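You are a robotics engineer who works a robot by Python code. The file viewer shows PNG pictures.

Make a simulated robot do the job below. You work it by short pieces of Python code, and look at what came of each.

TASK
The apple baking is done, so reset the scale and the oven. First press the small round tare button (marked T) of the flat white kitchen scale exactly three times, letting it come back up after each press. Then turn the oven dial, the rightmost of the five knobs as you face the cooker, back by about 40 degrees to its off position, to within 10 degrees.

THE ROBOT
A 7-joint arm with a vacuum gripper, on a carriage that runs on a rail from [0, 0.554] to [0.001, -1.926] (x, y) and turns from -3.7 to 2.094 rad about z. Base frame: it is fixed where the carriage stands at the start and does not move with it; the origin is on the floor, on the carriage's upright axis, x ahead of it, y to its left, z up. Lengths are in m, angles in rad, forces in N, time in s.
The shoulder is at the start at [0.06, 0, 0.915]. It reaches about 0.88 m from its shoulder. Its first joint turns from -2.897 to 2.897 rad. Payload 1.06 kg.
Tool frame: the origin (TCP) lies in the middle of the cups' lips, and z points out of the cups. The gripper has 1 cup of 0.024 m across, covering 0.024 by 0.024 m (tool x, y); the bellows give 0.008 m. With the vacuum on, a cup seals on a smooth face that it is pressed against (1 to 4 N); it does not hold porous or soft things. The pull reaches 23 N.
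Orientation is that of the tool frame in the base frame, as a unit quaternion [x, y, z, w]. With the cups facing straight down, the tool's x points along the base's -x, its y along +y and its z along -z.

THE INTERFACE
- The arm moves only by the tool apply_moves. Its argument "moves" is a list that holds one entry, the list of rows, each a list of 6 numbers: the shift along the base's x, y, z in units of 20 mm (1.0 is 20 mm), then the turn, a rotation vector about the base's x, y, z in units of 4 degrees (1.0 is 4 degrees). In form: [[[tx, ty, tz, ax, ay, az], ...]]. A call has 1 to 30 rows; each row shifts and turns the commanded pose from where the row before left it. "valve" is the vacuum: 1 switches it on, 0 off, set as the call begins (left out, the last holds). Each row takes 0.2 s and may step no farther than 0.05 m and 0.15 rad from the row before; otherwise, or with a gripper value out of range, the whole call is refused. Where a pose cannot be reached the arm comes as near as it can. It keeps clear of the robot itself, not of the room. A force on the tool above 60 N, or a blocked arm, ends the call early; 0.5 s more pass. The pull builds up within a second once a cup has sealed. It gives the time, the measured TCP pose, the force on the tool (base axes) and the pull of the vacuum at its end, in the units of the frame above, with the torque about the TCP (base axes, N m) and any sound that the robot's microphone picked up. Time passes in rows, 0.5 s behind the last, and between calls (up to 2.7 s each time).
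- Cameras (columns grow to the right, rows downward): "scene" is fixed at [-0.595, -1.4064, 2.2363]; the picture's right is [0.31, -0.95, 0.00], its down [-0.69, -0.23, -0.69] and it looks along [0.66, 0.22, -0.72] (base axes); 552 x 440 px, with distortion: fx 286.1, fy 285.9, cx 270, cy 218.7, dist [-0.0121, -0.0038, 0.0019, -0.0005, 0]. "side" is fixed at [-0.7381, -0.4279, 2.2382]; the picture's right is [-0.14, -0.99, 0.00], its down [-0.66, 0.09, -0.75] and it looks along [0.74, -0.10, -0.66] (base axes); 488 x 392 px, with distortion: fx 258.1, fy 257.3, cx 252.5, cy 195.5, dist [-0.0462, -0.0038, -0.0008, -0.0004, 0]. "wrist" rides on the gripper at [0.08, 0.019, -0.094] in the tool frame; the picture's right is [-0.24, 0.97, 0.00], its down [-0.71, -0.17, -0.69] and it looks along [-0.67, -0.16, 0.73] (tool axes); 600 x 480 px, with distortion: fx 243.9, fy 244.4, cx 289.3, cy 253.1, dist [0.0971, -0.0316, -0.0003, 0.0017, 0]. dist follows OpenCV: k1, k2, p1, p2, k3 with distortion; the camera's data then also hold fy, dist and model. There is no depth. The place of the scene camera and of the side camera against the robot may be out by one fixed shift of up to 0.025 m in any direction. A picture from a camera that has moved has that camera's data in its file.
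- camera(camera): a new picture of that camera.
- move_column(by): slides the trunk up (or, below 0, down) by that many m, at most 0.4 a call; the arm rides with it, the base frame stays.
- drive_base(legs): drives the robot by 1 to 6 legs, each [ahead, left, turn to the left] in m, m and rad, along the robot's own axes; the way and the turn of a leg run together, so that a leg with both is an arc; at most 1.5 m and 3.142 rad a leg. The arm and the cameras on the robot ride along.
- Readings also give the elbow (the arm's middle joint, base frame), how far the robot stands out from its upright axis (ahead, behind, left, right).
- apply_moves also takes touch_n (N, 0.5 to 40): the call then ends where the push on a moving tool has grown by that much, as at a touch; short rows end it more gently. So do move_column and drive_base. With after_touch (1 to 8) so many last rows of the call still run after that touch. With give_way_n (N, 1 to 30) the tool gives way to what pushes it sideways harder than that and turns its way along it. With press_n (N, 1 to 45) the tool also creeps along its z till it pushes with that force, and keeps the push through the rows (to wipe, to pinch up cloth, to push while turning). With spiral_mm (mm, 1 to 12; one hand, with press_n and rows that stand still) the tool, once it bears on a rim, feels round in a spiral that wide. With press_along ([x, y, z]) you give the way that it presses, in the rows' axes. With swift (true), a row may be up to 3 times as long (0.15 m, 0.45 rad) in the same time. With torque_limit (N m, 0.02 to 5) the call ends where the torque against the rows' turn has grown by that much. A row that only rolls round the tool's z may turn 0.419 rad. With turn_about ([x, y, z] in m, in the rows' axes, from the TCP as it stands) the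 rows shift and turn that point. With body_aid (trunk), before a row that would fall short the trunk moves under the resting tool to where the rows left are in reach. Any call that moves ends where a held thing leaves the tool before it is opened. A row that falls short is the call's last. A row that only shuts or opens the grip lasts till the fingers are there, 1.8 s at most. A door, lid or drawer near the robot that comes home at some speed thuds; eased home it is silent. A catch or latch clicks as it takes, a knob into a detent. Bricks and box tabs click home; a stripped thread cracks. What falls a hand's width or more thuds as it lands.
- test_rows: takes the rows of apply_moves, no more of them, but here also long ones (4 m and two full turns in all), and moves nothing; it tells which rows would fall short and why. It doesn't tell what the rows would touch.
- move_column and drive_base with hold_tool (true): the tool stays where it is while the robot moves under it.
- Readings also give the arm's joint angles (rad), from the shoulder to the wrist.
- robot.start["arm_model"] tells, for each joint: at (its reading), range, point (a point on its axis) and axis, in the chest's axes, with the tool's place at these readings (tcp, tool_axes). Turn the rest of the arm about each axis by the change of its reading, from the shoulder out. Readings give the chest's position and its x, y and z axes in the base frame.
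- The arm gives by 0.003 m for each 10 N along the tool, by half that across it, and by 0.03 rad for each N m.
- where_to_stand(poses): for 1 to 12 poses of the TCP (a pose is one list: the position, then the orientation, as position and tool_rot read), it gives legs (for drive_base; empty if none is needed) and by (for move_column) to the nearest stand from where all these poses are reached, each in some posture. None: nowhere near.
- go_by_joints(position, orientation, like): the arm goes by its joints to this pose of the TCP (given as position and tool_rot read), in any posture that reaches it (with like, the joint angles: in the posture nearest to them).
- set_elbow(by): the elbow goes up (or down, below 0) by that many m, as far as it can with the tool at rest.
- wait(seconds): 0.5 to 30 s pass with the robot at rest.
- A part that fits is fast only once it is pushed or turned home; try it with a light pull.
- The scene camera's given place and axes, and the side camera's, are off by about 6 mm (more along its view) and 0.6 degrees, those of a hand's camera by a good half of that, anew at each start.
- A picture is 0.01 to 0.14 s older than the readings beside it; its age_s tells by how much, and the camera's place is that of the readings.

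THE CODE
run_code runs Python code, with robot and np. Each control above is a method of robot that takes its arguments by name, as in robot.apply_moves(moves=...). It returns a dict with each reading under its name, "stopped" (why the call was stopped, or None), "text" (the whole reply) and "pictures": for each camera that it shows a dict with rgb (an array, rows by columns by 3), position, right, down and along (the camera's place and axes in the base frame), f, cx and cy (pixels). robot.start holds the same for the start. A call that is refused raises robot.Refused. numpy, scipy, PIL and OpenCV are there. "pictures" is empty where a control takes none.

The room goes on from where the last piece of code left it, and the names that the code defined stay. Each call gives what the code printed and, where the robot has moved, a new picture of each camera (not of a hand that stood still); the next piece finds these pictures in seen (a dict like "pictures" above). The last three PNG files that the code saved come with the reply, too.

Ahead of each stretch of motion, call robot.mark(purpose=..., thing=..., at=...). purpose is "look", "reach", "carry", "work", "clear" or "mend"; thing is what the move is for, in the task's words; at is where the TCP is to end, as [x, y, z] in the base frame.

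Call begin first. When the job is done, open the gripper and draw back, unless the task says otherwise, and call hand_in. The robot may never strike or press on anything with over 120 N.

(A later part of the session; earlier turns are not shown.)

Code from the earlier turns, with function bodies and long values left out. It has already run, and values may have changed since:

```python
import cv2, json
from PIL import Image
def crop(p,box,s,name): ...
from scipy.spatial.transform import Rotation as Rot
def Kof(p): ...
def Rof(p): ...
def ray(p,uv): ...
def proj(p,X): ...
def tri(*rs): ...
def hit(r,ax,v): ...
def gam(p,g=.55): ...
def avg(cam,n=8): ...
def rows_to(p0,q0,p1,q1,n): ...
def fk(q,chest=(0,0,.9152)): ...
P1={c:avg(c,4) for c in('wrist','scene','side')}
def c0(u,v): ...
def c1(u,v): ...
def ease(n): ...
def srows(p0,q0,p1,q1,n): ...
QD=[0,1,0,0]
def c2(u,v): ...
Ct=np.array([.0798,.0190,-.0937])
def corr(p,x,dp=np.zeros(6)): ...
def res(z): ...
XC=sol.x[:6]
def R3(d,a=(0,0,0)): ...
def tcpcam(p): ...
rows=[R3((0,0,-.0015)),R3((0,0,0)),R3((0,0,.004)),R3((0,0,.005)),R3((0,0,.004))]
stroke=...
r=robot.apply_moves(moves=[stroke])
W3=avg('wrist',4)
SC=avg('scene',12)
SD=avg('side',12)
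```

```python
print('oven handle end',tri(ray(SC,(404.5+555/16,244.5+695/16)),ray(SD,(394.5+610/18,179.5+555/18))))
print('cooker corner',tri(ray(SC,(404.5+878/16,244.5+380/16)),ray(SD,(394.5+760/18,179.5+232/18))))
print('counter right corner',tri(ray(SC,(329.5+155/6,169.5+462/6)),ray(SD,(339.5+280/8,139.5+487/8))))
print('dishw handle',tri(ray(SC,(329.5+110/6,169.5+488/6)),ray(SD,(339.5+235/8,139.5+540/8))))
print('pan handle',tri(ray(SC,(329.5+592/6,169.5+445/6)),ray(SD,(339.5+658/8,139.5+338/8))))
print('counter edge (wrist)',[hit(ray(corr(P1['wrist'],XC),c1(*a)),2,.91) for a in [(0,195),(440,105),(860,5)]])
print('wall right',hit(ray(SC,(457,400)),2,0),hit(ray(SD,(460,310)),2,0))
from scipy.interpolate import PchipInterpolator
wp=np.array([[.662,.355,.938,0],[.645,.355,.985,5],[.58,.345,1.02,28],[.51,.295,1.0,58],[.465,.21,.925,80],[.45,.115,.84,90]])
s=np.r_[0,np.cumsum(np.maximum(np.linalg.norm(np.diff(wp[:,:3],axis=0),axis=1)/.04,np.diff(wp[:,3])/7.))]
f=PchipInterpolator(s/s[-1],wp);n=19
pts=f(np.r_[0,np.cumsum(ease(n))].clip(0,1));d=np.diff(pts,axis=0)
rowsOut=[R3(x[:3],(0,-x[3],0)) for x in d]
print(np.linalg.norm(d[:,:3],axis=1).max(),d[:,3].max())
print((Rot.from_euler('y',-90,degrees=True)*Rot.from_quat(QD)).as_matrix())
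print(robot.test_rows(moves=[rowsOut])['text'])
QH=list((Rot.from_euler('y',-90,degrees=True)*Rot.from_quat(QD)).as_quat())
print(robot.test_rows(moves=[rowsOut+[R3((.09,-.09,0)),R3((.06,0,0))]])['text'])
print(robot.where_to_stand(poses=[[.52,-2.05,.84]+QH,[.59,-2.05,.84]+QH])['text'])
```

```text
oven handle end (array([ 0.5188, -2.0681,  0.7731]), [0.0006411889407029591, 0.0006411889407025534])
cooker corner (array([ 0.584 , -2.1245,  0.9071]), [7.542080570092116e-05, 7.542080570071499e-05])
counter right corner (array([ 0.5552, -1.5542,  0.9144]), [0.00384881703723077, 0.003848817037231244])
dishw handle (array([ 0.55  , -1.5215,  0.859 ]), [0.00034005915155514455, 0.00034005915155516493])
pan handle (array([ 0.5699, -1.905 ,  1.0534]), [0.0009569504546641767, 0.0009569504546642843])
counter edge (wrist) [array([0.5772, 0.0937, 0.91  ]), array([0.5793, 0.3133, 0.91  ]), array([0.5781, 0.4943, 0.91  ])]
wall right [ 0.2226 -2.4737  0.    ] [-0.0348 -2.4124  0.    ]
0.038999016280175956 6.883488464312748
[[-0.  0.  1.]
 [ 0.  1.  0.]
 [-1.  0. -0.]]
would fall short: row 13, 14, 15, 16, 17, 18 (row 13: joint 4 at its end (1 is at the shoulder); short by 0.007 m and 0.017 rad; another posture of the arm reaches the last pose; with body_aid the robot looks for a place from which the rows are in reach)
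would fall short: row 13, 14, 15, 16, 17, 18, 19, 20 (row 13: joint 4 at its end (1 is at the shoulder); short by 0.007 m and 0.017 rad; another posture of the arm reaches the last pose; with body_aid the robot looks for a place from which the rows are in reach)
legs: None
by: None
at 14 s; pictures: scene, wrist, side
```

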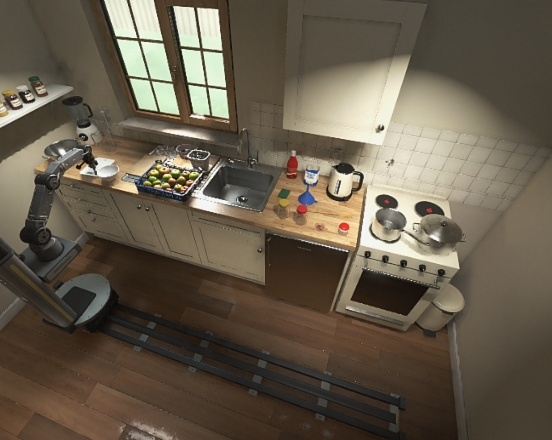

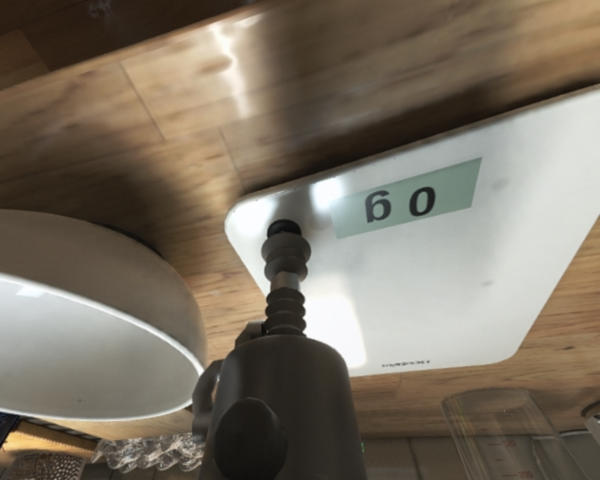

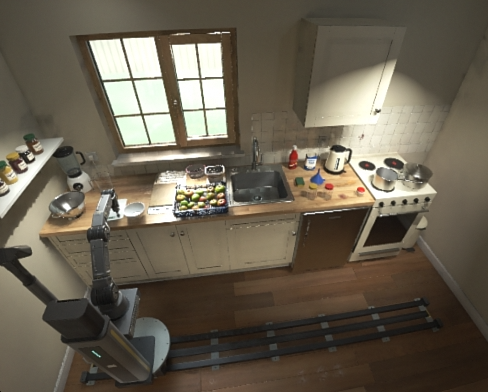

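```python
for q4 in (2.2,2.4,2.5,2.5656):
    p,R,pp=fk([0,0,0,q4,0,0,0]);print(q4,np.linalg.norm(pp[5]-pp[1]))
def mk(wp,n):
    wp=np.array(wp,float)
    s=np.r_[0,np.cumsum(np.maximum(np.linalg.norm(np.diff(wp[:,:3],axis=0),axis=1)/.04,abs(np.diff(wp[:,3]))/7.))]
    pts=PchipInterpolator(s/s[-1],wp)(np.r_[0,np.cumsum(ease(n))].clip(0,1));d=np.diff(pts,axis=0)
    return pts,[R3(x[:3],(0,-x[3],0)) for x in d]
def ik(q,p,R,chest):
    q=np.array(q,float)
    for it in range(30):
        p0,R0,_=fk(q,chest);e=np.r_[p-p0,.3*Rot.from_matrix(R@R0.T).as_rotvec()]
        if np.linalg.norm(e)<1e-4:break
        J=np.zeros((6,7))
        for i in range(7):
            qq=q.copy();qq[i]+=1e-5;p1,R1,_=fk(qq,chest);J[:,i]=np.r_[p1-p0,.3*Rot.from_matrix(R1@R0.T).as_rotvec()]/1e-5
        q+=.5*J.T@np.linalg.solve(J@J.T+1e-4*np.eye(6),e)
    return q
ch=np.array(r['chest position'])
cands={'A':[[.662,.355,.938,0],[.645,.355,.985,3],[.565,.335,1.02,15],[.495,.26,.96,38],[.46,.15,.885,65],[.45,.035,.83,90]],
'B':[[.662,.355,.938,0],[.64,.355,.98,4],[.56,.345,.99,22],[.50,.30,.92,45],[.475,.18,.86,70],[.46,.055,.83,90]]}
for k,w in cands.items():
    pts,rows=mk(w,19);q=r['joint angles']
    print(k,robot.test_rows(moves=[rows+[R3((.08,-.05,.01)),R3((.06,0,0))]])['text'])
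    for i,x in enumerate(pts):
        R=(Rot.from_euler('y',-x[3],degrees=True)*Rot.from_quat(QD)).as_matrix();q=ik(q,x[:3],R,ch)
        if i%2: print(x.round(3),q.round(2),fk(q,ch)[2][3].round(2))
    for x in ([.54,0,.84],[.6,0,.84]):
        q=ik(q,np.array(x),R,ch);print(x,q.round(2))
```

```text
2.2 0.37417752205013455
2.4 0.31532529971405054
2.5 0.2846934057071793
2.5656 0.2642146022151475
A every row is in reach
[0.66  0.355 0.951 0.452] [-0.09  0.75  0.01  0.88 -0.01  1.51  0.1 ] [0.31 0.32 1.13]
[0.634 0.354 0.995 4.617] [-0.1   0.58  0.01  1.03 -0.01  1.45  0.11] [0.27 0.32 1.17]
[ 0.569  0.337  1.02  14.107] [-0.09  0.24  0.    1.48 -0.02  1.18  0.1 ] [0.17 0.3  1.23]
[ 0.527  0.306  1.    25.238] [-0.05  0.01 -0.02  1.86 -0.02  0.84  0.04] [0.1  0.3  1.25]
[ 0.496  0.262  0.962 37.362] [-0.02 -0.13 -0.11  2.18  0.1   0.44 -0.18] [0.05 0.29 1.25]
[ 0.477  0.217  0.929 49.061] [-0.53 -0.22 -0.75  2.4   0.69  0.08 -0.93] [0.03 0.25 1.24]
[ 0.463  0.168  0.896 60.758] [-1.12 -0.71 -1.42  2.53  0.49 -0.32 -1.19] [-0.    0.09  1.17]
[ 0.456  0.117  0.867 72.455] [-1.11 -1.14 -1.63  2.54  0.1  -0.43 -1.31] [-0.04  0.01  1.05]
[ 0.451  0.063  0.842 84.152] [-1.02 -1.54 -1.76  2.43 -0.24 -0.31 -1.42] [-0.08 -0.01  0.92]
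[ 0.45   0.035  0.83  90.   ] [-0.97 -1.75 -1.78  2.34 -0.38 -0.18 -1.46] [-0.1   0.01  0.85]
[0.54, 0, 0.84] [-1.26 -1.73 -1.69  2.05 -0.33 -0.18 -1.43]
[0.6, 0, 0.84] [-1.44 -1.74 -1.66  1.89 -0.33 -0.2  -1.43]
B would fall short: row 13, 14, 15, 16 (row 13: joint 4 at its end (1 is at the shoulder); short by 0.017 m and 0.052 rad; another posture of the arm reaches the last pose; with body_aid the robot looks for a place from which the rows are in reach)
[0.658 0.355 0.951 0.684] [-0.1   0.74  0.01  0.9  -0.01  1.49  0.1 ] [0.31 0.32 1.13]
[0.628 0.355 0.983 6.308] [-0.1   0.54  0.01  1.14 -0.02  1.36  0.11] [0.26 0.32 1.18]
[ 0.574  0.348  0.99  18.309] [-0.11  0.23  0.    1.6  -0.04  1.    0.14] [0.17 0.31 1.23]
[ 0.535  0.335  0.976 29.919] [-0.11  0.02 -0.01  1.94 -0.09  0.66  0.16] [0.1  0.3  1.24]
[ 0.506  0.31   0.932 41.324] [-0.08 -0.08 -0.03  2.26 -0.14  0.25  0.17] [0.07 0.29 1.25]
[ 0.49   0.271  0.899 52.834] [-0.23 -0.08 -0.31  2.47 -0.26 -0.17  0.19] [0.07 0.29 1.25]
[ 0.48   0.211  0.871 64.352] [-0.15  0.06 -0.49  2.58 -0.52 -0.67  0.3 ] [0.11 0.29 1.24]
[ 0.471  0.151  0.851 75.12 ] [ 0.02  0.32 -0.57  2.57 -0.65 -1.16  0.33] [0.19 0.27 1.22]
[ 0.463  0.088  0.836 85.2  ] [ 0.22  0.59 -0.57  2.45 -0.71 -1.56  0.35] [0.26 0.23 1.17]
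[ 0.46   0.055  0.83  90.   ] [ 0.32  0.7  -0.56  2.37 -0.72 -1.7   0.36] [0.28 0.2  1.15]
[0.54, 0, 0.84] [ 0.34  0.78 -0.53  2.05 -0.68 -1.51  0.52]
[0.6, 0, 0.84] [ 0.31  0.83 -0.49  1.89 -0.61 -1.39  0.56]
at 14 s; pictures: scene, wrist, side
```

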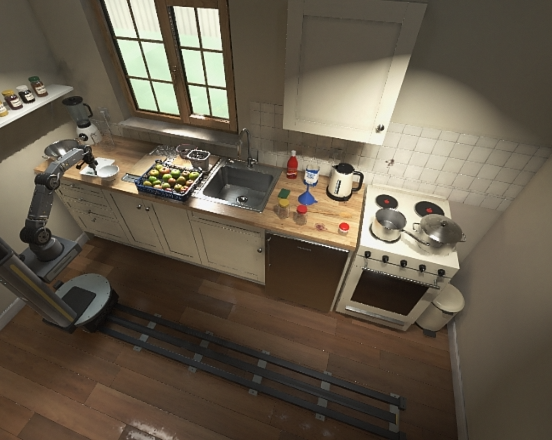

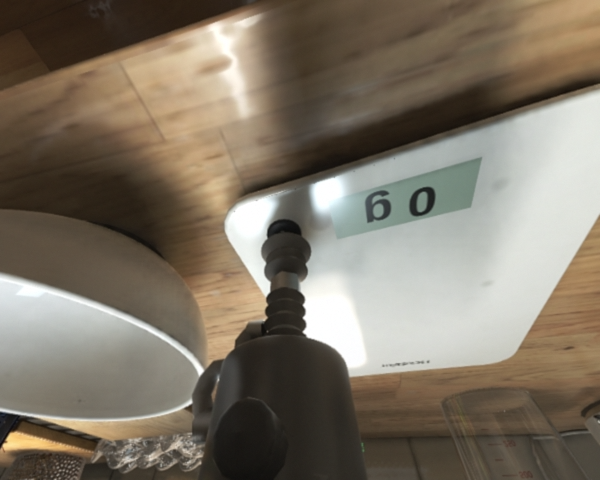

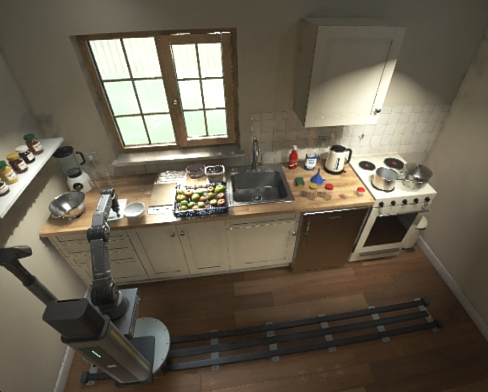

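```python
RH=Rot.from_quat(QH).as_matrix()
def Rp(a): return (Rot.from_euler('y',-a,degrees=True)*Rot.from_quat(QD)).as_matrix()
q0=ik(r['joint angles'],np.array([.662,.355,.938]),Rp(0),ch)
qa=ik(q0,np.array([.64,.355,.982]),Rp(4),ch)
qb=ik(qa,np.array([.555,.335,.99]),Rp(20),ch)
qf=ik([.75,.5,-.2,2.3,-.9,-1.4,.4],np.array([.46,.04,.83]),RH,ch);print(qf)
Q=np.array([q0,qa,qb,qf]);ff=PchipInterpolator([0,.1,.3,1],Q)
tt=np.linspace(0,1,300);F=[fk(ff(t),ch) for t in tt]
cost=np.r_[0,np.cumsum([max(np.linalg.norm(b[0]-a[0])/.04,Rot.from_matrix(b[1]@a[1].T).magnitude()/.12) for a,b in zip(F,F[1:])])]
n=21;ts=np.interp(np.r_[0,np.cumsum(ease(n))],cost/cost[-1],tt);F=[fk(ff(t),ch) for t in ts]
rowsOut=[list(map(float,np.r_[(b[0]-a[0])/.02,Rot.from_matrix(b[1]@a[1].T).as_rotvec()/np.radians(4)])) for a,b in zip(F,F[1:])]
q=q0
for t,x in zip(ts,F):
    q=ik(q,x[0],x[1],ch);print(x[0].round(3),x[1][:,2].round(2),ff(t).round(2),q.round(2))
print(np.linalg.norm(np.array(rowsOut)[:,:3],axis=1).max()*.02,np.linalg.norm(np.array(rowsOut)[:,3:],axis=1).max()*4)
print(robot.test_rows(moves=[rowsOut+[R3((.08,-.05,.01)),R3((.06,0,0))]])['text'])
```

```text
[ 0.7291  0.6228 -0.1739  2.3297 -0.8661 -1.5208  0.2149]
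[0.662 0.355 0.938] [-0. -0. -1.] [-0.09  0.77  0.01  0.88 -0.01  1.49  0.1 ] [-0.09  0.77  0.01  0.88 -0.01  1.49  0.1 ]
[0.659 0.356 0.948] [ 0.01  0.   -1.  ] [-0.1   0.74  0.01  0.9  -0.01  1.49  0.11] [-0.1   0.74  0.01  0.9  -0.01  1.49  0.11]
[0.65  0.356 0.967] [ 0.04  0.   -1.  ] [-0.1   0.68  0.01  0.95 -0.01  1.47  0.11] [-0.1   0.68  0.01  0.95 -0.01  1.47  0.11]
[0.632 0.354 0.991] [ 0.09 -0.   -1.  ] [-0.1   0.57  0.01  1.07 -0.02  1.42  0.11] [-0.1   0.57  0.01  1.07 -0.02  1.42  0.11]
[0.606 0.349 1.008] [ 0.15  0.   -0.99] [-0.1   0.42  0.01  1.25 -0.02  1.32  0.11] [-0.1   0.42  0.01  1.25 -0.02  1.32  0.11]
[0.576 0.343 1.012] [ 0.23  0.   -0.97] [-0.1   0.27  0.01  1.46 -0.03  1.18  0.11] [-0.1   0.27  0.01  1.46 -0.03  1.18  0.11]
[0.555 0.336 0.998] [ 0.32  0.   -0.95] [-0.1   0.16  0.    1.66 -0.04  1.    0.11] [-0.1   0.16  0.    1.66 -0.04  1.    0.11]
[0.562 0.329 0.969] [ 0.4  -0.01 -0.92] [-0.09  0.15 -0.    1.78 -0.05  0.81  0.11] [-0.09  0.15 -0.01  1.77 -0.05  0.81  0.11]
[0.57  0.313 0.946] [ 0.48 -0.02 -0.88] [-0.07  0.15 -0.01  1.87 -0.08  0.62  0.12] [-0.08  0.15 -0.02  1.87 -0.08  0.62  0.11]
[0.576 0.292 0.928] [ 0.56 -0.05 -0.83] [-0.03  0.16 -0.02  1.94 -0.12  0.45  0.12] [-0.06  0.16 -0.05  1.94 -0.11  0.45  0.11]
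[0.581 0.268 0.915] [ 0.63 -0.07 -0.77] [ 0.    0.16 -0.03  2.01 -0.16  0.28  0.13] [-0.04  0.16 -0.07  2.01 -0.13  0.28  0.1 ]
[0.584 0.242 0.904] [ 0.7  -0.09 -0.71] [ 0.05  0.18 -0.04  2.07 -0.21  0.12  0.13] [ 0.01  0.18 -0.09  2.07 -0.14  0.12  0.07]
[0.585 0.215 0.895] [ 0.76 -0.11 -0.64] [ 0.1   0.19 -0.05  2.12 -0.26 -0.05  0.14] [ 0.13  0.19 -0.02  2.12 -0.15 -0.05  0.02]
[0.582 0.187 0.888] [ 0.81 -0.12 -0.57] [ 0.16  0.22 -0.06  2.17 -0.32 -0.22  0.15] [ 0.27  0.22  0.05  2.17 -0.23 -0.22  0.04]
[0.577 0.16  0.88 ] [ 0.86 -0.13 -0.49] [ 0.23  0.25 -0.08  2.21 -0.39 -0.4   0.15] [ 0.37  0.25  0.07  2.21 -0.33 -0.39  0.08]
[0.567 0.133 0.873] [ 0.9  -0.12 -0.41] [ 0.31  0.29 -0.09  2.25 -0.46 -0.59  0.16] [ 0.44  0.29  0.05  2.25 -0.43 -0.58  0.1 ]
[0.553 0.108 0.865] [ 0.94 -0.11 -0.33] [ 0.39  0.35 -0.11  2.28 -0.54 -0.79  0.17] [ 0.52  0.34  0.03  2.28 -0.53 -0.77  0.12]
[0.534 0.086 0.856] [ 0.97 -0.08 -0.24] [ 0.48  0.41 -0.13  2.3  -0.63 -0.99  0.18] [ 0.6   0.4   0.    2.3  -0.62 -0.96  0.14]
[0.512 0.067 0.847] [ 0.99 -0.05 -0.16] [ 0.57  0.48 -0.14  2.32 -0.71 -1.18  0.19] [ 0.68  0.47 -0.02  2.32 -0.72 -1.14  0.15]
[0.487 0.052 0.838] [ 1.   -0.02 -0.08] [ 0.65  0.55 -0.16  2.33 -0.79 -1.36  0.21] [ 0.76  0.54 -0.05  2.33 -0.81 -1.32  0.17]
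[0.469 0.044 0.833] [ 1.   -0.01 -0.03] [ 0.7   0.6  -0.17  2.33 -0.84 -1.47  0.21] [ 0.81  0.59 -0.06  2.33 -0.86 -1.43  0.17]
[0.46 0.04 0.83] [ 1. -0. -0.] [ 0.73  0.62 -0.17  2.33 -0.87 -1.52  0.21] [ 0.83  0.62 -0.07  2.33 -0.89 -1.48  0.18]
0.030911336330498158 5.334639111908173
every row is in reach
at 14 s; pictures: scene, wrist, side
```

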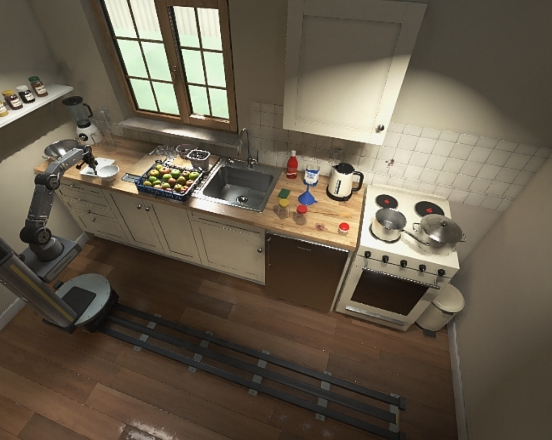

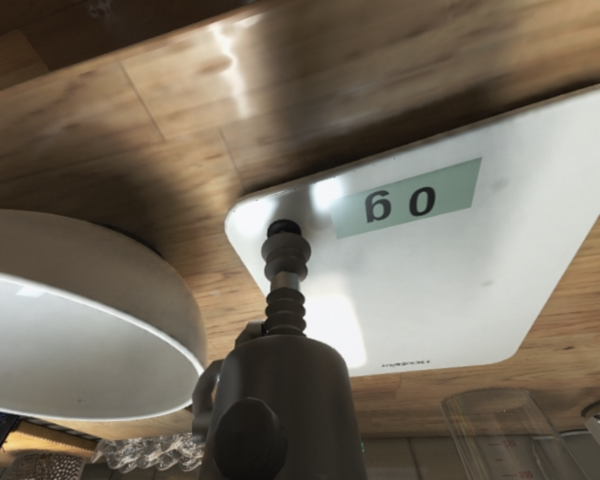

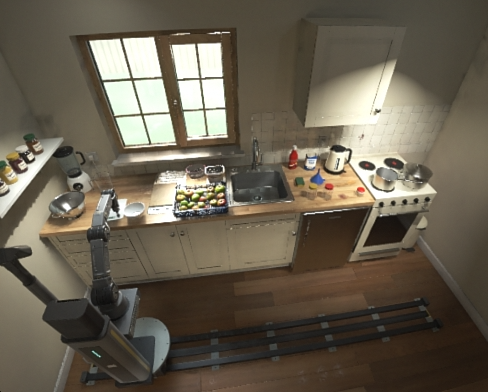

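```python
qb=ik(qa,np.array([.555,.335,1.01]),Rp(14),ch)
qc=np.array([.25,-.02,-.05,2.36,-.25,0.05,.13])
Q=np.array([q0,qa,qb,qc,qf]);ff=PchipInterpolator([0,.09,.27,.6,1],Q)
tt=np.linspace(0,1,300);F=[fk(ff(t),ch) for t in tt]
cost=np.r_[0,np.cumsum([max(np.linalg.norm(b[0]-a[0])/.04,Rot.from_matrix(b[1]@a[1].T).magnitude()/.12) for a,b in zip(F,F[1:])])]
n=19;ts=np.interp(np.r_[0,np.cumsum(ease(n))],cost/cost[-1],tt);F=[fk(ff(t),ch) for t in ts]
rowsOut=[list(map(float,np.r_[(b[0]-a[0])/.02,Rot.from_matrix(b[1]@a[1].T).as_rotvec()/np.radians(4)])) for a,b in zip(F,F[1:])]
q=q0
for t,x in zip(ts,F):
    q=ik(q,x[0],x[1],ch);print(x[0].round(3),x[1][:,2].round(2),(x[0]+x[1]@Ct).round(2),q.round(2))
print(np.linalg.norm(np.array(rowsOut)[:,:3],axis=1).max()*.02,np.linalg.norm(np.array(rowsOut)[:,3:],axis=1).max()*4)
print(robot.test_rows(moves=[rowsOut+[R3((.08,-.05,.01)),R3((.06,0,0))]])['text'])
```

```text
[0.662 0.355 0.938] [-0. -0. -1.] [0.58 0.37 1.03] [-0.09  0.77  0.01  0.88 -0.01  1.49  0.1 ]
[0.657 0.356 0.952] [ 0.02 -0.   -1.  ] [0.58 0.37 1.04] [-0.1   0.73  0.01  0.91 -0.01  1.48  0.11]
[0.643 0.355 0.978] [ 0.06  0.   -1.  ] [0.56 0.37 1.07] [-0.1   0.63  0.01  1.   -0.01  1.45  0.11]
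[0.612 0.35  1.009] [ 0.13  0.   -0.99] [0.52 0.37 1.09] [-0.1   0.46  0.01  1.18 -0.02  1.37  0.11]
[0.572 0.341 1.021] [ 0.21  0.   -0.98] [0.47 0.36 1.1 ] [-0.09  0.27  0.01  1.43 -0.02  1.23  0.1 ]
[0.544 0.326 0.991] [ 0.26 -0.01 -0.97] [0.44 0.35 1.06] [-0.08  0.16 -0.    1.67 -0.03  1.05  0.1 ]
[0.526 0.302 0.958] [ 0.29 -0.03 -0.96] [0.42 0.33 1.02] [-0.06  0.11 -0.03  1.84 -0.05  0.9   0.1 ]
[0.509 0.275 0.928] [ 0.33 -0.06 -0.94] [0.4  0.3  0.99] [-0.03  0.07 -0.05  1.98 -0.08  0.75  0.1 ]
[0.491 0.245 0.9  ] [ 0.38 -0.1  -0.92] [0.38 0.28 0.95] [-0.    0.03 -0.09  2.13 -0.11  0.59  0.11]
[0.474 0.211 0.879] [ 0.47 -0.14 -0.87] [0.36 0.25 0.92] [ 0.04  0.   -0.13  2.26 -0.17  0.38  0.12]
[0.471 0.181 0.876] [ 0.57 -0.18 -0.8 ] [0.36 0.23 0.9 ] [ 0.08 -0.02 -0.17  2.34 -0.23  0.18  0.14]
[0.482 0.159 0.889] [ 0.66 -0.22 -0.72] [0.37 0.21 0.9 ] [ 0.13 -0.02 -0.17  2.36 -0.31  0.03  0.19]
[0.494 0.137 0.906] [ 0.75 -0.25 -0.62] [0.38 0.18 0.9 ] [ 0.18 -0.01 -0.18  2.36 -0.29 -0.12  0.13]
[0.504 0.114 0.918] [ 0.82 -0.26 -0.51] [0.39 0.16 0.9 ] [ 0.22  0.02 -0.21  2.36 -0.36 -0.29  0.15]
[0.511 0.09  0.923] [ 0.88 -0.26 -0.39] [0.4  0.13 0.88] [ 0.26  0.08 -0.25  2.36 -0.44 -0.5   0.18]
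[0.512 0.067 0.916] [ 0.93 -0.23 -0.27] [0.4  0.1  0.86] [ 0.33  0.18 -0.28  2.36 -0.54 -0.76  0.2 ]
[0.504 0.05  0.892] [ 0.97 -0.16 -0.17] [0.4  0.08 0.83] [ 0.41  0.33 -0.31  2.35 -0.64 -1.05  0.23]
[0.485 0.041 0.86 ] [ 0.99 -0.07 -0.08] [0.39 0.06 0.79] [ 0.51  0.49 -0.31  2.34 -0.74 -1.34  0.25]
[0.469 0.04  0.84 ] [ 1.   -0.02 -0.03] [0.37 0.06 0.76] [ 0.57  0.59 -0.31  2.33 -0.8  -1.5   0.26]
[0.46 0.04 0.83] [ 1. -0. -0.] [0.37 0.06 0.75] [ 0.6   0.64 -0.31  2.33 -0.83 -1.58  0.26]
0.044503317046063 7.649811635062924
every row is in reach
at 14 s; pictures: scene, wrist, side
```

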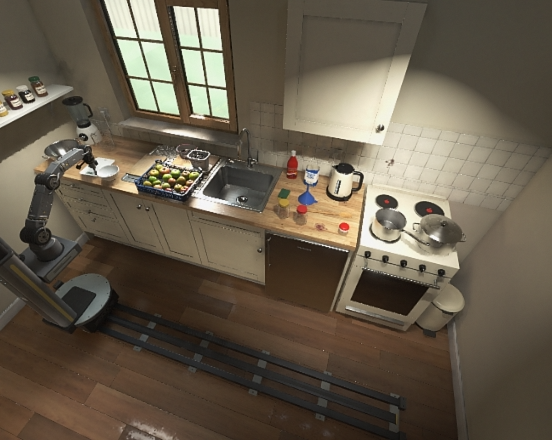

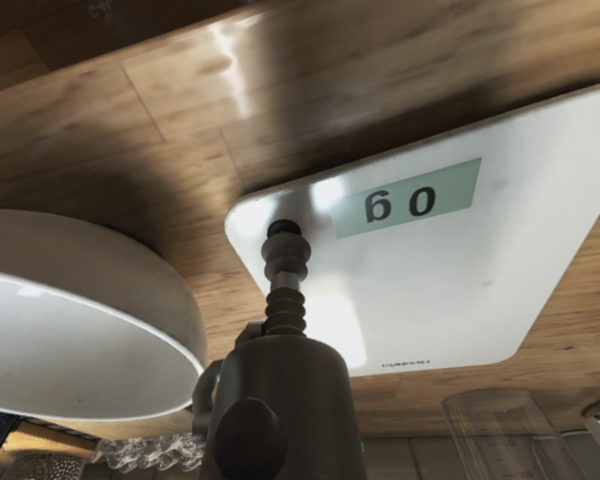

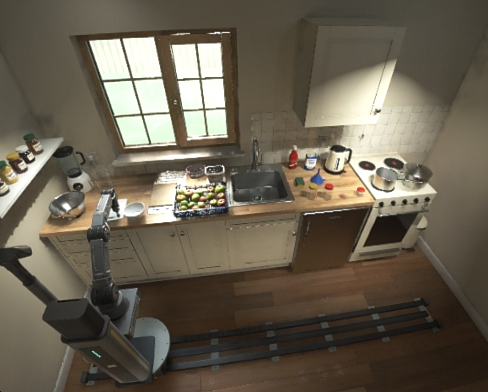

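```python
idx=[0,2,4,7,11,15,19]
wpp=np.array([[.662,.355,.938],[.645,.355,.978],[.574,.341,1.015],[.52,.275,.965],[.495,.165,.90],[.478,.068,.85],[.46,.025,.83]])
pp=PchipInterpolator(np.r_[0,np.cumsum(ease(19))][idx],wpp)(np.r_[0,np.cumsum(ease(19))])
rowsOut=[list(map(float,np.r_[(pp[i+1]-pp[i])/.02,Rot.from_matrix(F[i+1][1]@F[i][1].T).as_rotvec()/np.radians(4)])) for i in range(19)]
q=q0
for p_,x in zip(pp,F):
    q=ik(q,p_,x[1],ch);print(p_.round(3),x[1][:,2].round(2),q.round(2))
print(np.linalg.norm(np.array(rowsOut)[:,:3],axis=1).max()*.02)
print(robot.test_rows(moves=[rowsOut+[R3((.08,-.05,.01)),R3((.06,0,0))]])['text'])
```

```text
[0.662 0.355 0.938] [-0. -0. -1.] [-0.09  0.77  0.01  0.88 -0.01  1.49  0.1 ]
[0.658 0.355 0.953] [ 0.02 -0.   -1.  ] [-0.1   0.73  0.01  0.9  -0.01  1.49  0.11]
[0.645 0.355 0.978] [ 0.06  0.   -1.  ] [-0.1   0.64  0.01  0.98 -0.01  1.45  0.11]
[0.61  0.351 1.003] [ 0.13  0.   -0.99] [-0.1   0.45  0.01  1.21 -0.02  1.34  0.11]
[0.574 0.341 1.015] [ 0.21  0.   -0.98] [-0.09  0.28  0.01  1.44 -0.02  1.21  0.1 ]
[0.551 0.325 1.006] [ 0.26 -0.01 -0.97] [-0.08  0.18 -0.01  1.61 -0.03  1.09  0.09]
[0.533 0.301 0.985] [ 0.29 -0.03 -0.96] [-0.06  0.11 -0.03  1.76 -0.05  0.98  0.09]
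[0.52  0.275 0.965] [ 0.33 -0.06 -0.94] [-0.03  0.06 -0.05  1.88 -0.07  0.86  0.09]
[0.512 0.249 0.948] [ 0.38 -0.1  -0.92] [-0.01  0.03 -0.08  1.98 -0.1   0.74  0.1 ]
[0.505 0.221 0.931] [ 0.47 -0.14 -0.87] [ 0.02  0.   -0.11  2.09 -0.16  0.55  0.13]
[0.5   0.192 0.915] [ 0.57 -0.18 -0.8 ] [ 0.06 -0.02 -0.14  2.21 -0.23  0.32  0.17]
[0.495 0.165 0.9  ] [ 0.66 -0.22 -0.72] [ 0.11 -0.01 -0.16  2.31 -0.41  0.08  0.3 ]
[0.49  0.139 0.886] [ 0.75 -0.25 -0.62] [ 0.17  0.03 -0.2   2.39 -0.21 -0.19  0.05]
[0.486 0.113 0.872] [ 0.82 -0.26 -0.51] [ 0.23  0.1  -0.23  2.45 -0.32 -0.46  0.09]
[0.483 0.088 0.86 ] [ 0.88 -0.26 -0.39] [ 0.29  0.21 -0.27  2.47 -0.4  -0.74  0.1 ]
[0.478 0.068 0.85 ] [ 0.93 -0.23 -0.27] [ 0.37  0.33 -0.3   2.46 -0.5  -1.01  0.11]
[0.473 0.051 0.842] [ 0.97 -0.16 -0.17] [ 0.46  0.46 -0.31  2.42 -0.63 -1.25  0.15]
[0.467 0.037 0.835] [ 0.99 -0.07 -0.08] [ 0.55  0.57 -0.32  2.36 -0.76 -1.43  0.21]
[0.462 0.029 0.832] [ 1.   -0.02 -0.03] [ 0.6   0.63 -0.32  2.31 -0.83 -1.53  0.26]
[0.46  0.025 0.83 ] [ 1. -0. -0.] [ 0.63  0.66 -0.31  2.29 -0.86 -1.57  0.29]
0.04323412066684022
every row is in reach
at 14 s; pictures: scene, wrist, side
```

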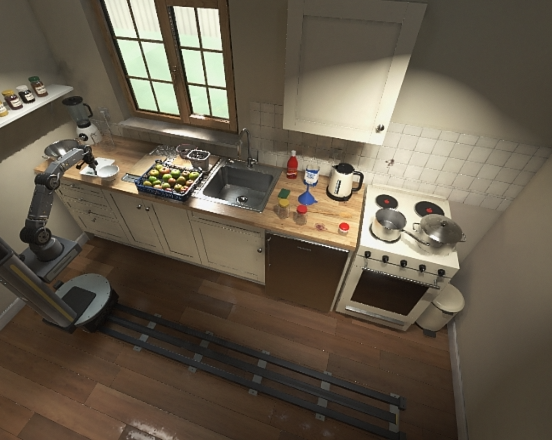

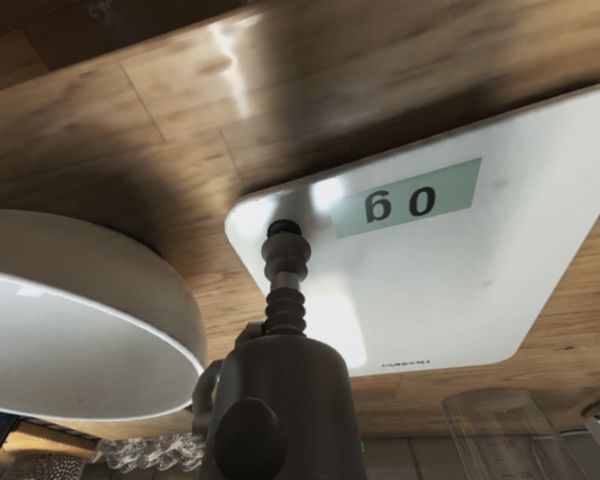

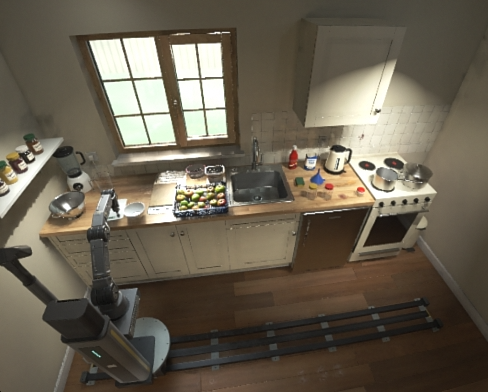

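```python
robot.mark(purpose="clear",thing="kitchen scale",at=[.46,.025,.83])
r=robot.apply_moves(moves=[rowsOut]);print(r['text'])
```

```text
clock: 19.1
position: [0.4613, 0.0222, 0.8289]
tool_rot: [0.003, 0.706, 0.001, 0.708]
wrist_force: [0.1, -0.1, 0.1]
ft_torque: [-0.03, -0.03, 0.0]
pull: 0.1
joint angles: [0.689, 0.654, -0.248, 2.279, -0.878, -1.546, 0.271]
elbow: [0.232, 0.1392, 1.157]
joints allow a turn about the tool's z of: [2.967, -3.84]
trunk travel left (down, up): [-0.322, 0.268]
robot x, y, heading: [0.0003, 0.2952, -0.004]
stands out: [0.463, 0.223, 0.47, 2.431]
chest position: [-0.0011, 0.2945, 0.914]
chest axes: [[1.0, -0.0032, -0.0001], [0.0032, 1.0, 0.0], [0.0001, 0.0, 1.0]]
at 19 s; pictures: scene, wrist, side
```

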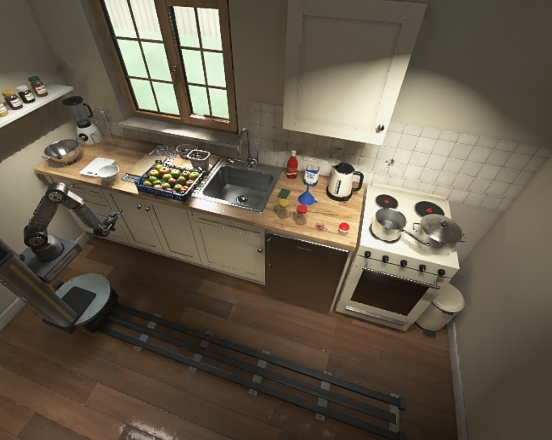

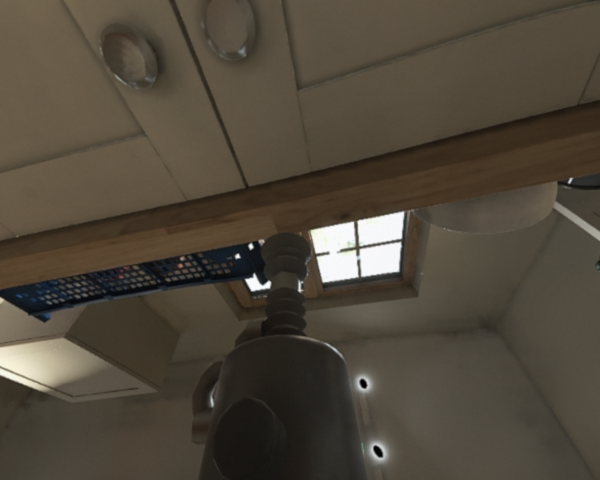

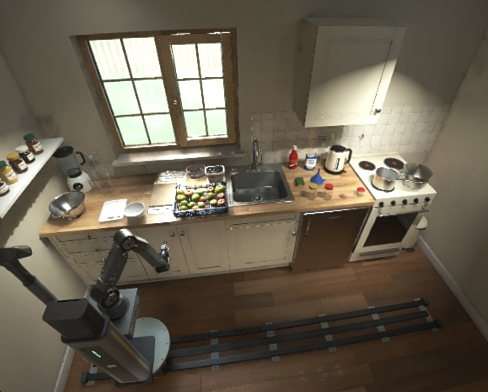

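```python
robot.mark(purpose="reach",thing="oven dial",at=[.46,-1.98,.83])
r=robot.drive_base(legs=[[0.004,-1.0,0],[0.004,-1.0,0]]);print(r['text'])
V1=avg('wrist',8);print(tcpcam(V1))
Image.fromarray(gam(V1,.7)[::-1,::-1]).resize((1200,960),Image.BICUBIC).save('a.png')
```

```text
clock: 29.1
position: [0.462, -1.9751, 0.8297]
tool_rot: [0.001, 0.707, 0.002, 0.708]
wrist_force: [0.3, 0.2, -0.1]
ft_torque: [-0.01, -0.01, -0.04]
pull: 0.1
joint angles: [0.691, 0.651, -0.248, 2.281, -0.878, -1.546, 0.272]
elbow: [0.2322, -1.8575, 1.1559]
trunk travel left (down, up): [-0.321, 0.269]
robot x, y, heading: [0.0025, -1.7039, -0.002]
stands out: [0.462, 0.223, 2.468, 0.433]
chest position: [0.0003, -1.7036, 0.9145]
chest axes: [[1.0, -0.0016, 0.0], [0.0016, 1.0, -0.0002], [0.0, 0.0002, 1.0]]
[ 0.4626 -1.973   0.8284]
at 29 s; pictures: scene, wrist, side, a.png
```

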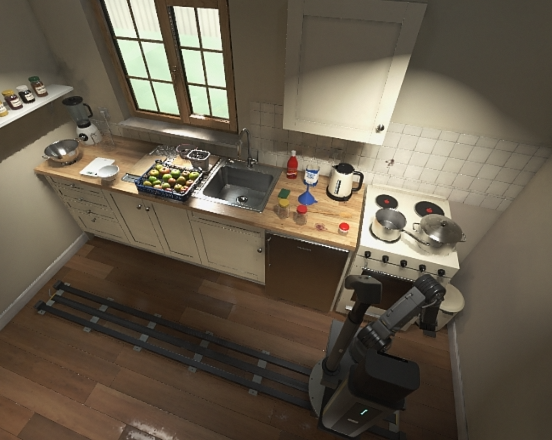

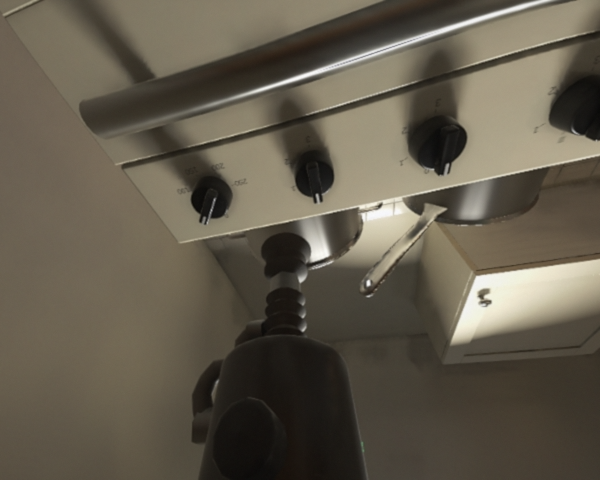

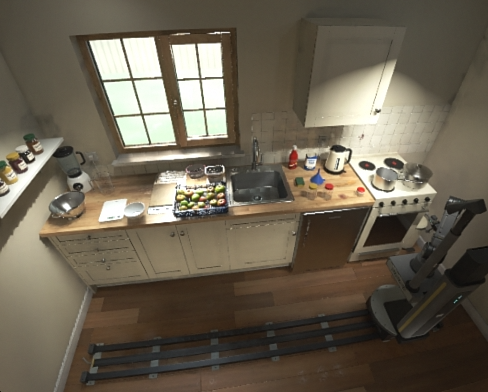

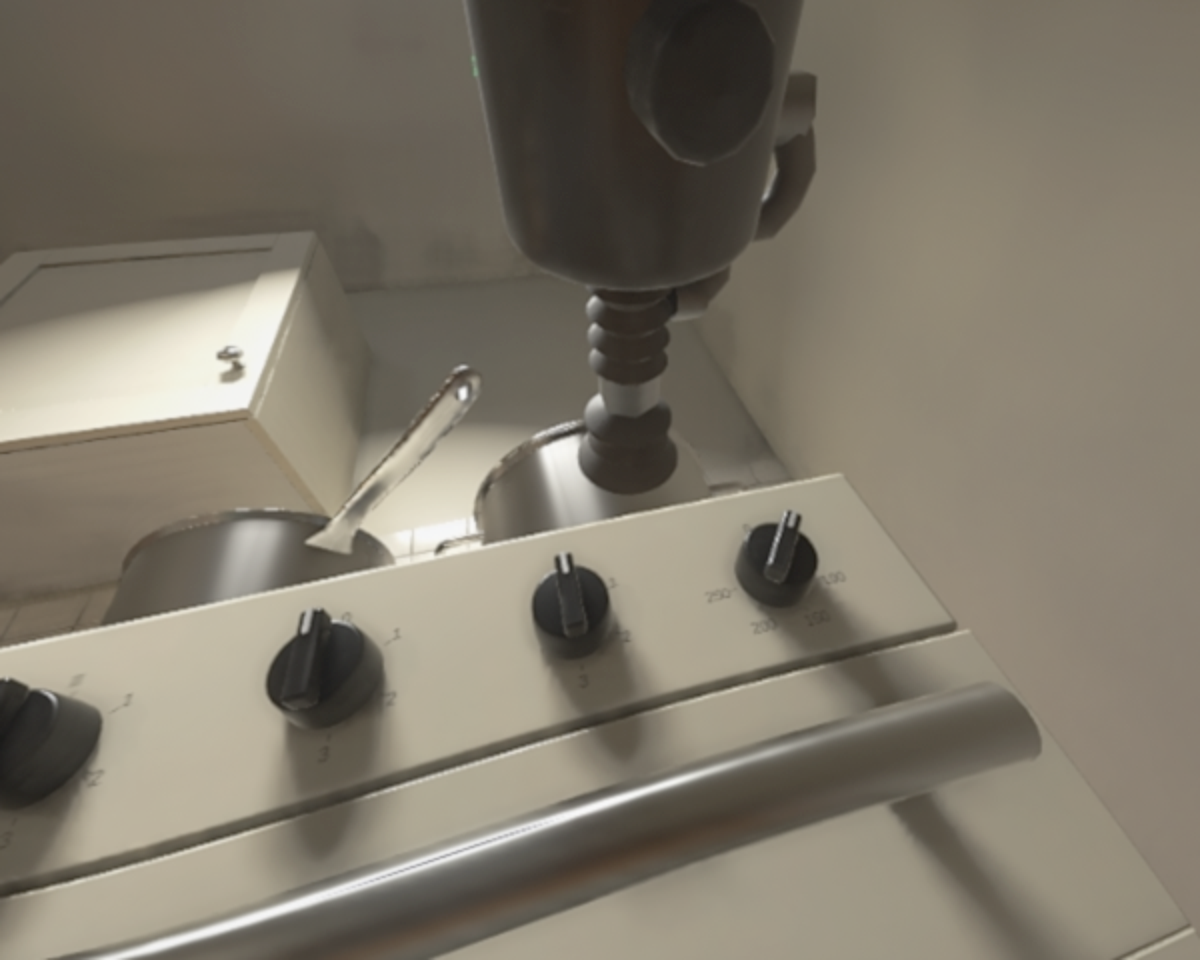

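```python
def rect(p,x,yc,zc,half=.04,N=900,name=None,g=.6):
    # view as facing the cooker: right = -y, up = +z
    a=(np.arange(N)+.5)/N*2*half-half
    Y,Z=np.meshgrid(yc-a,zc-a)
    uv=proj(p,np.c_[np.full(N*N,x),Y.ravel(),Z.ravel()]).astype(np.float32).reshape(N,N,2)
    im=cv2.remap(gam(p,g),uv[...,0],uv[...,1],cv2.INTER_CUBIC)
    if name: Image.fromarray(im).save(name)
    return im
V1c=corr(V1,XC)
for x in (.59,.6,.61,.62): print(x,'corner',hit(ray(V1c,(179,242.5)),0,x),'knob base',hit(ray(V1c,(210.5,195)),0,x),hit(ray(V1c,(313,170)),0,x))
crop(gam(V1,.55),(170,155,255,240),12,'a.png')
crop(gam(V1,.55),(395,95,485,190),11,'b.png')
crop(gam(V1,.55),(275,128,355,212),12,'c.png')
```

```text
0.59 corner [ 0.59   -2.1177  0.8984] knob base [ 0.59   -2.0556  0.8509] [ 0.59   -1.9535  0.8497]
0.6 corner [ 0.6    -2.1253  0.9053] knob base [ 0.6    -2.0604  0.8556] [ 0.6    -1.9536  0.8543]
0.61 corner [ 0.61   -2.133   0.9122] knob base [ 0.61   -2.0652  0.8603] [ 0.61   -1.9537  0.859 ]
0.62 corner [ 0.62   -2.1406  0.9191] knob base [ 0.62  -2.07   0.865] [ 0.62   -1.9537  0.8636]
at 29 s; pictures: a.png, b.png, c.png
```

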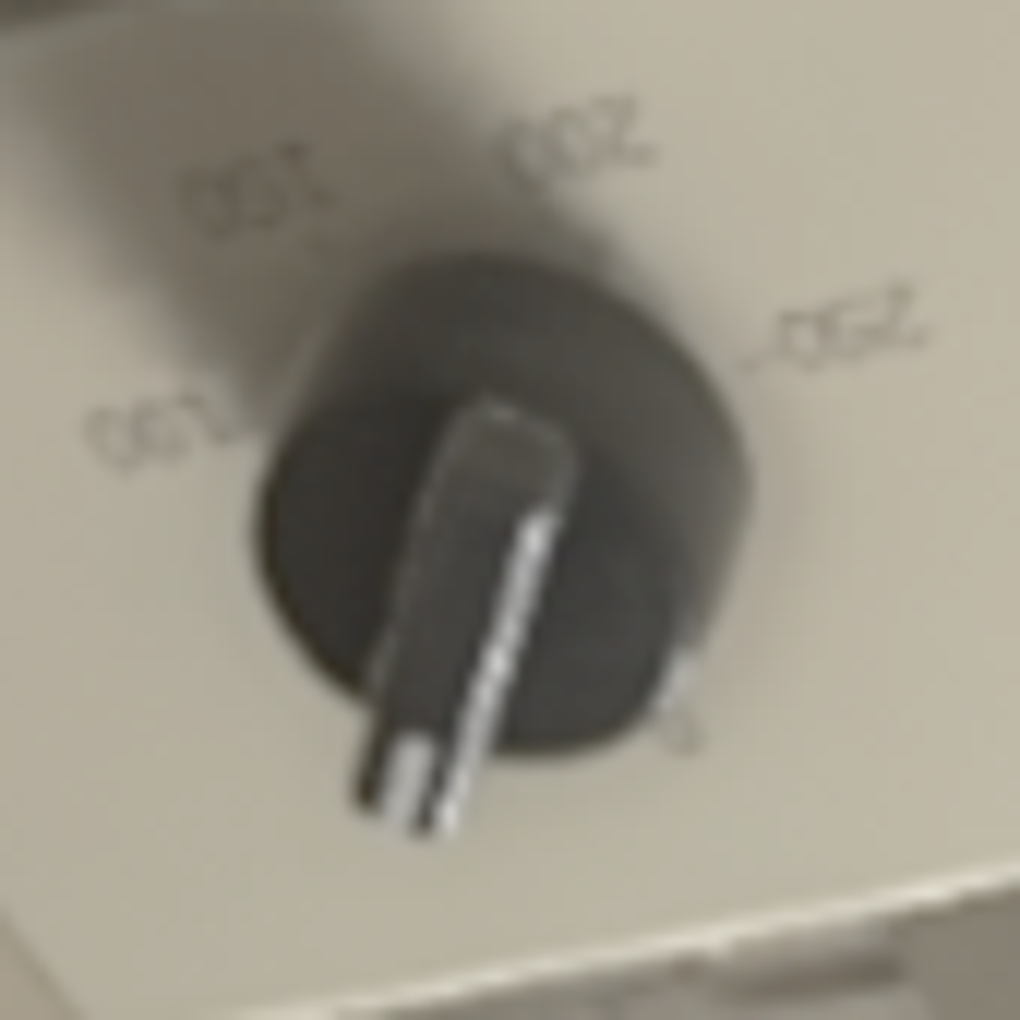

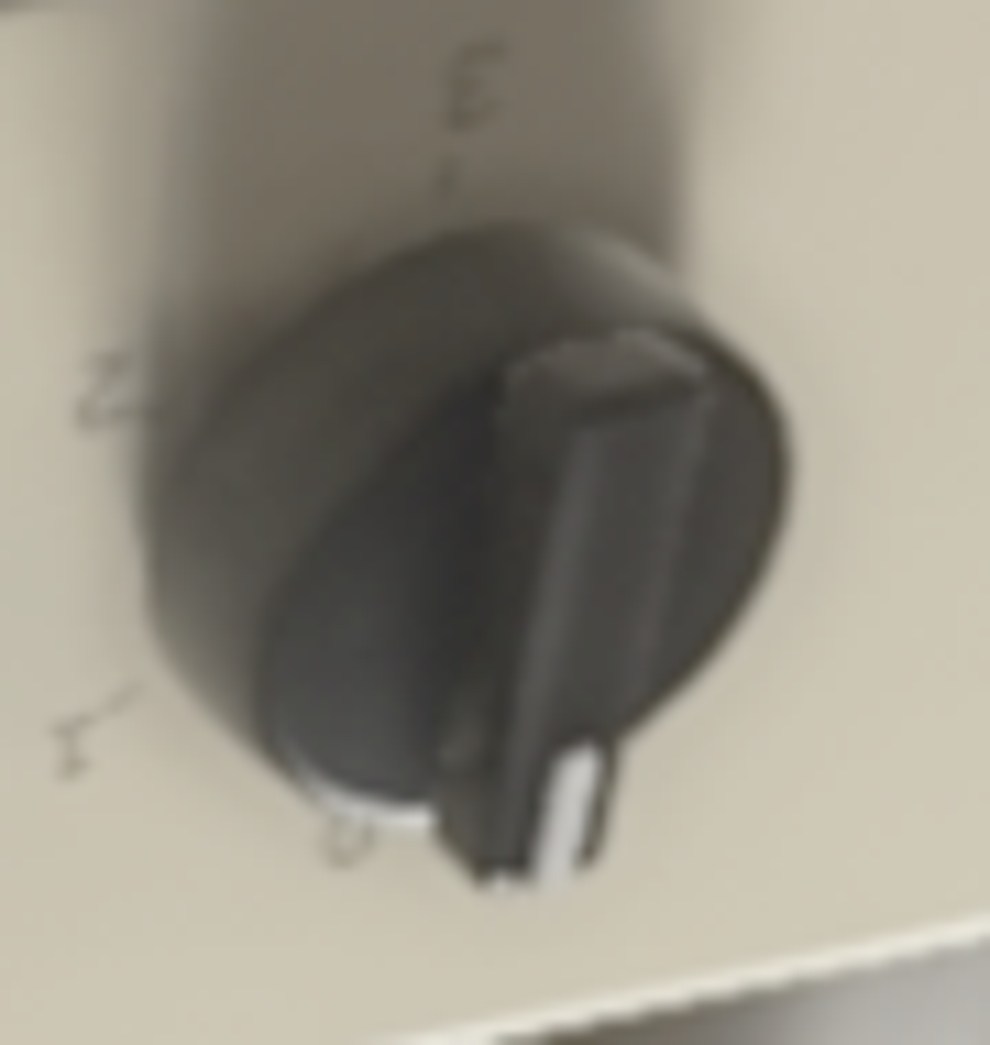

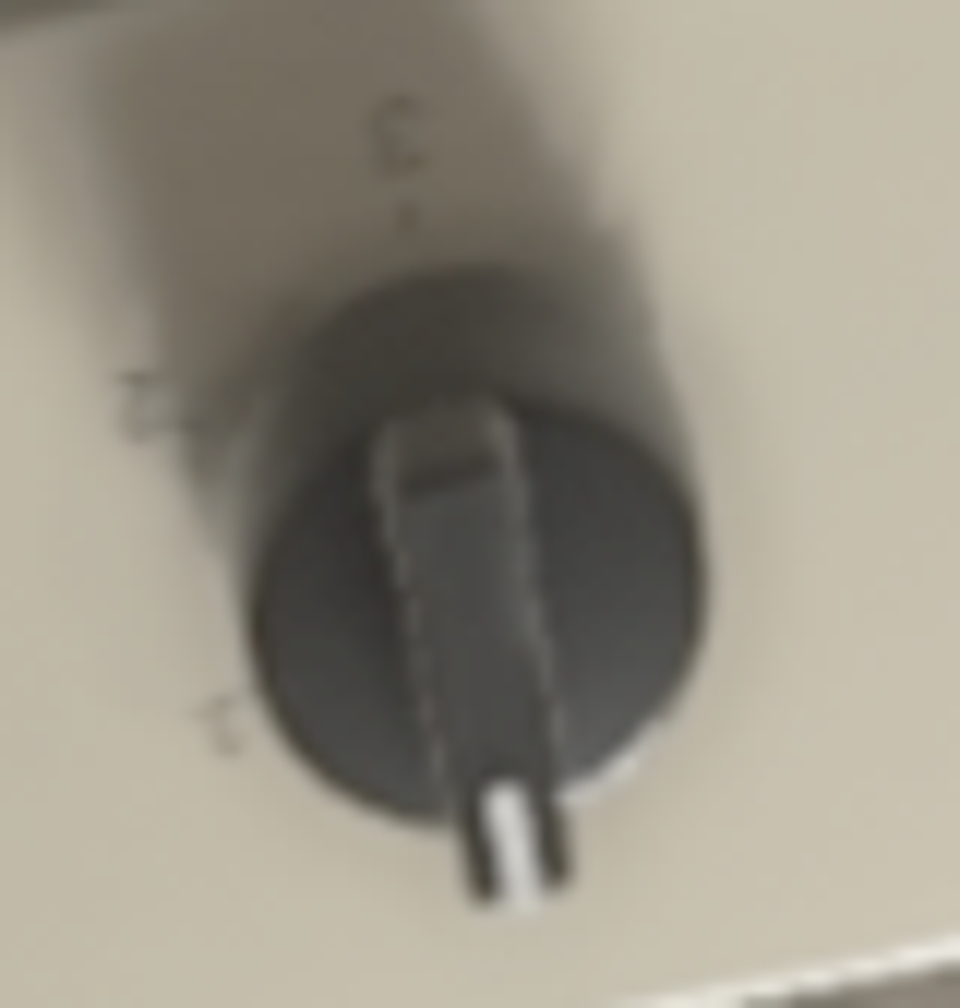

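```python
def ca(u,v): return (169.5+u/12,154.5+v/12)
for x in (.57,.575,.58):
    a=hit(ray(V1c,ca(395,828)),0,x);b=hit(ray(V1c,ca(505,485)),0,x);print(x,(a+b)/2,np.linalg.norm(a-b),np.degrees(np.arctan2(-(a-b)[1],(a-b)[2])))
tgt=[.542,-2.086,.854]
rows=srows([.4623,-1.974,.829],QH,tgt,QH,7)
t=robot.test_rows(moves=[rows]);print(t['text'])
if t['text'].startswith('every'):
    robot.mark(purpose="reach",thing="oven dial",at=tgt)
    r=robot.apply_moves(moves=[rows]);print(r['text'])
    V2=avg('wrist',8);V2c=corr(V2,XC);print(tcpcam(V2))
    crop(gam(V2,.55),(250,130,390,270),8,'a.png')
```

```text
0.57 [ 0.57   -2.0564  0.8548] 0.03483215288597932 40.55354281528077
0.575 [ 0.575  -2.0591  0.8575] 0.03571861841460346 40.553542815281055
0.58 [ 0.58   -2.0618  0.8602] 0.036605083943227236 40.5535428152809
every row is in reach
clock: 31.5
position: [0.542, -2.0858, 0.8532]
tool_rot: [0.002, 0.707, 0.002, 0.708]
wrist_force: [0.5, 0.2, 0.4]
ft_torque: [0.03, 0.0, 0.02]
pull: 0.0
joint angles: [0.733, 0.789, -0.248, 1.801, -0.922, -1.358, 0.559]
elbow: [0.2481, -1.8856, 1.1231]
joints allow a turn about the tool's z of: [2.618, -4.887]
trunk travel left (down, up): [-0.321, 0.269]
robot x, y, heading: [0.0025, -1.7042, -0.002]
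stands out: [0.542, 0.223, 2.468, 0.435]
chest position: [0.0002, -1.7039, 0.9145]
chest axes: [[1.0, -0.0016, 0.0], [0.0016, 1.0, 0.0], [0.0, 0.0, 1.0]]
[ 0.5415 -2.0842  0.8518]
at 32 s; pictures: scene, wrist, side, a.png
```

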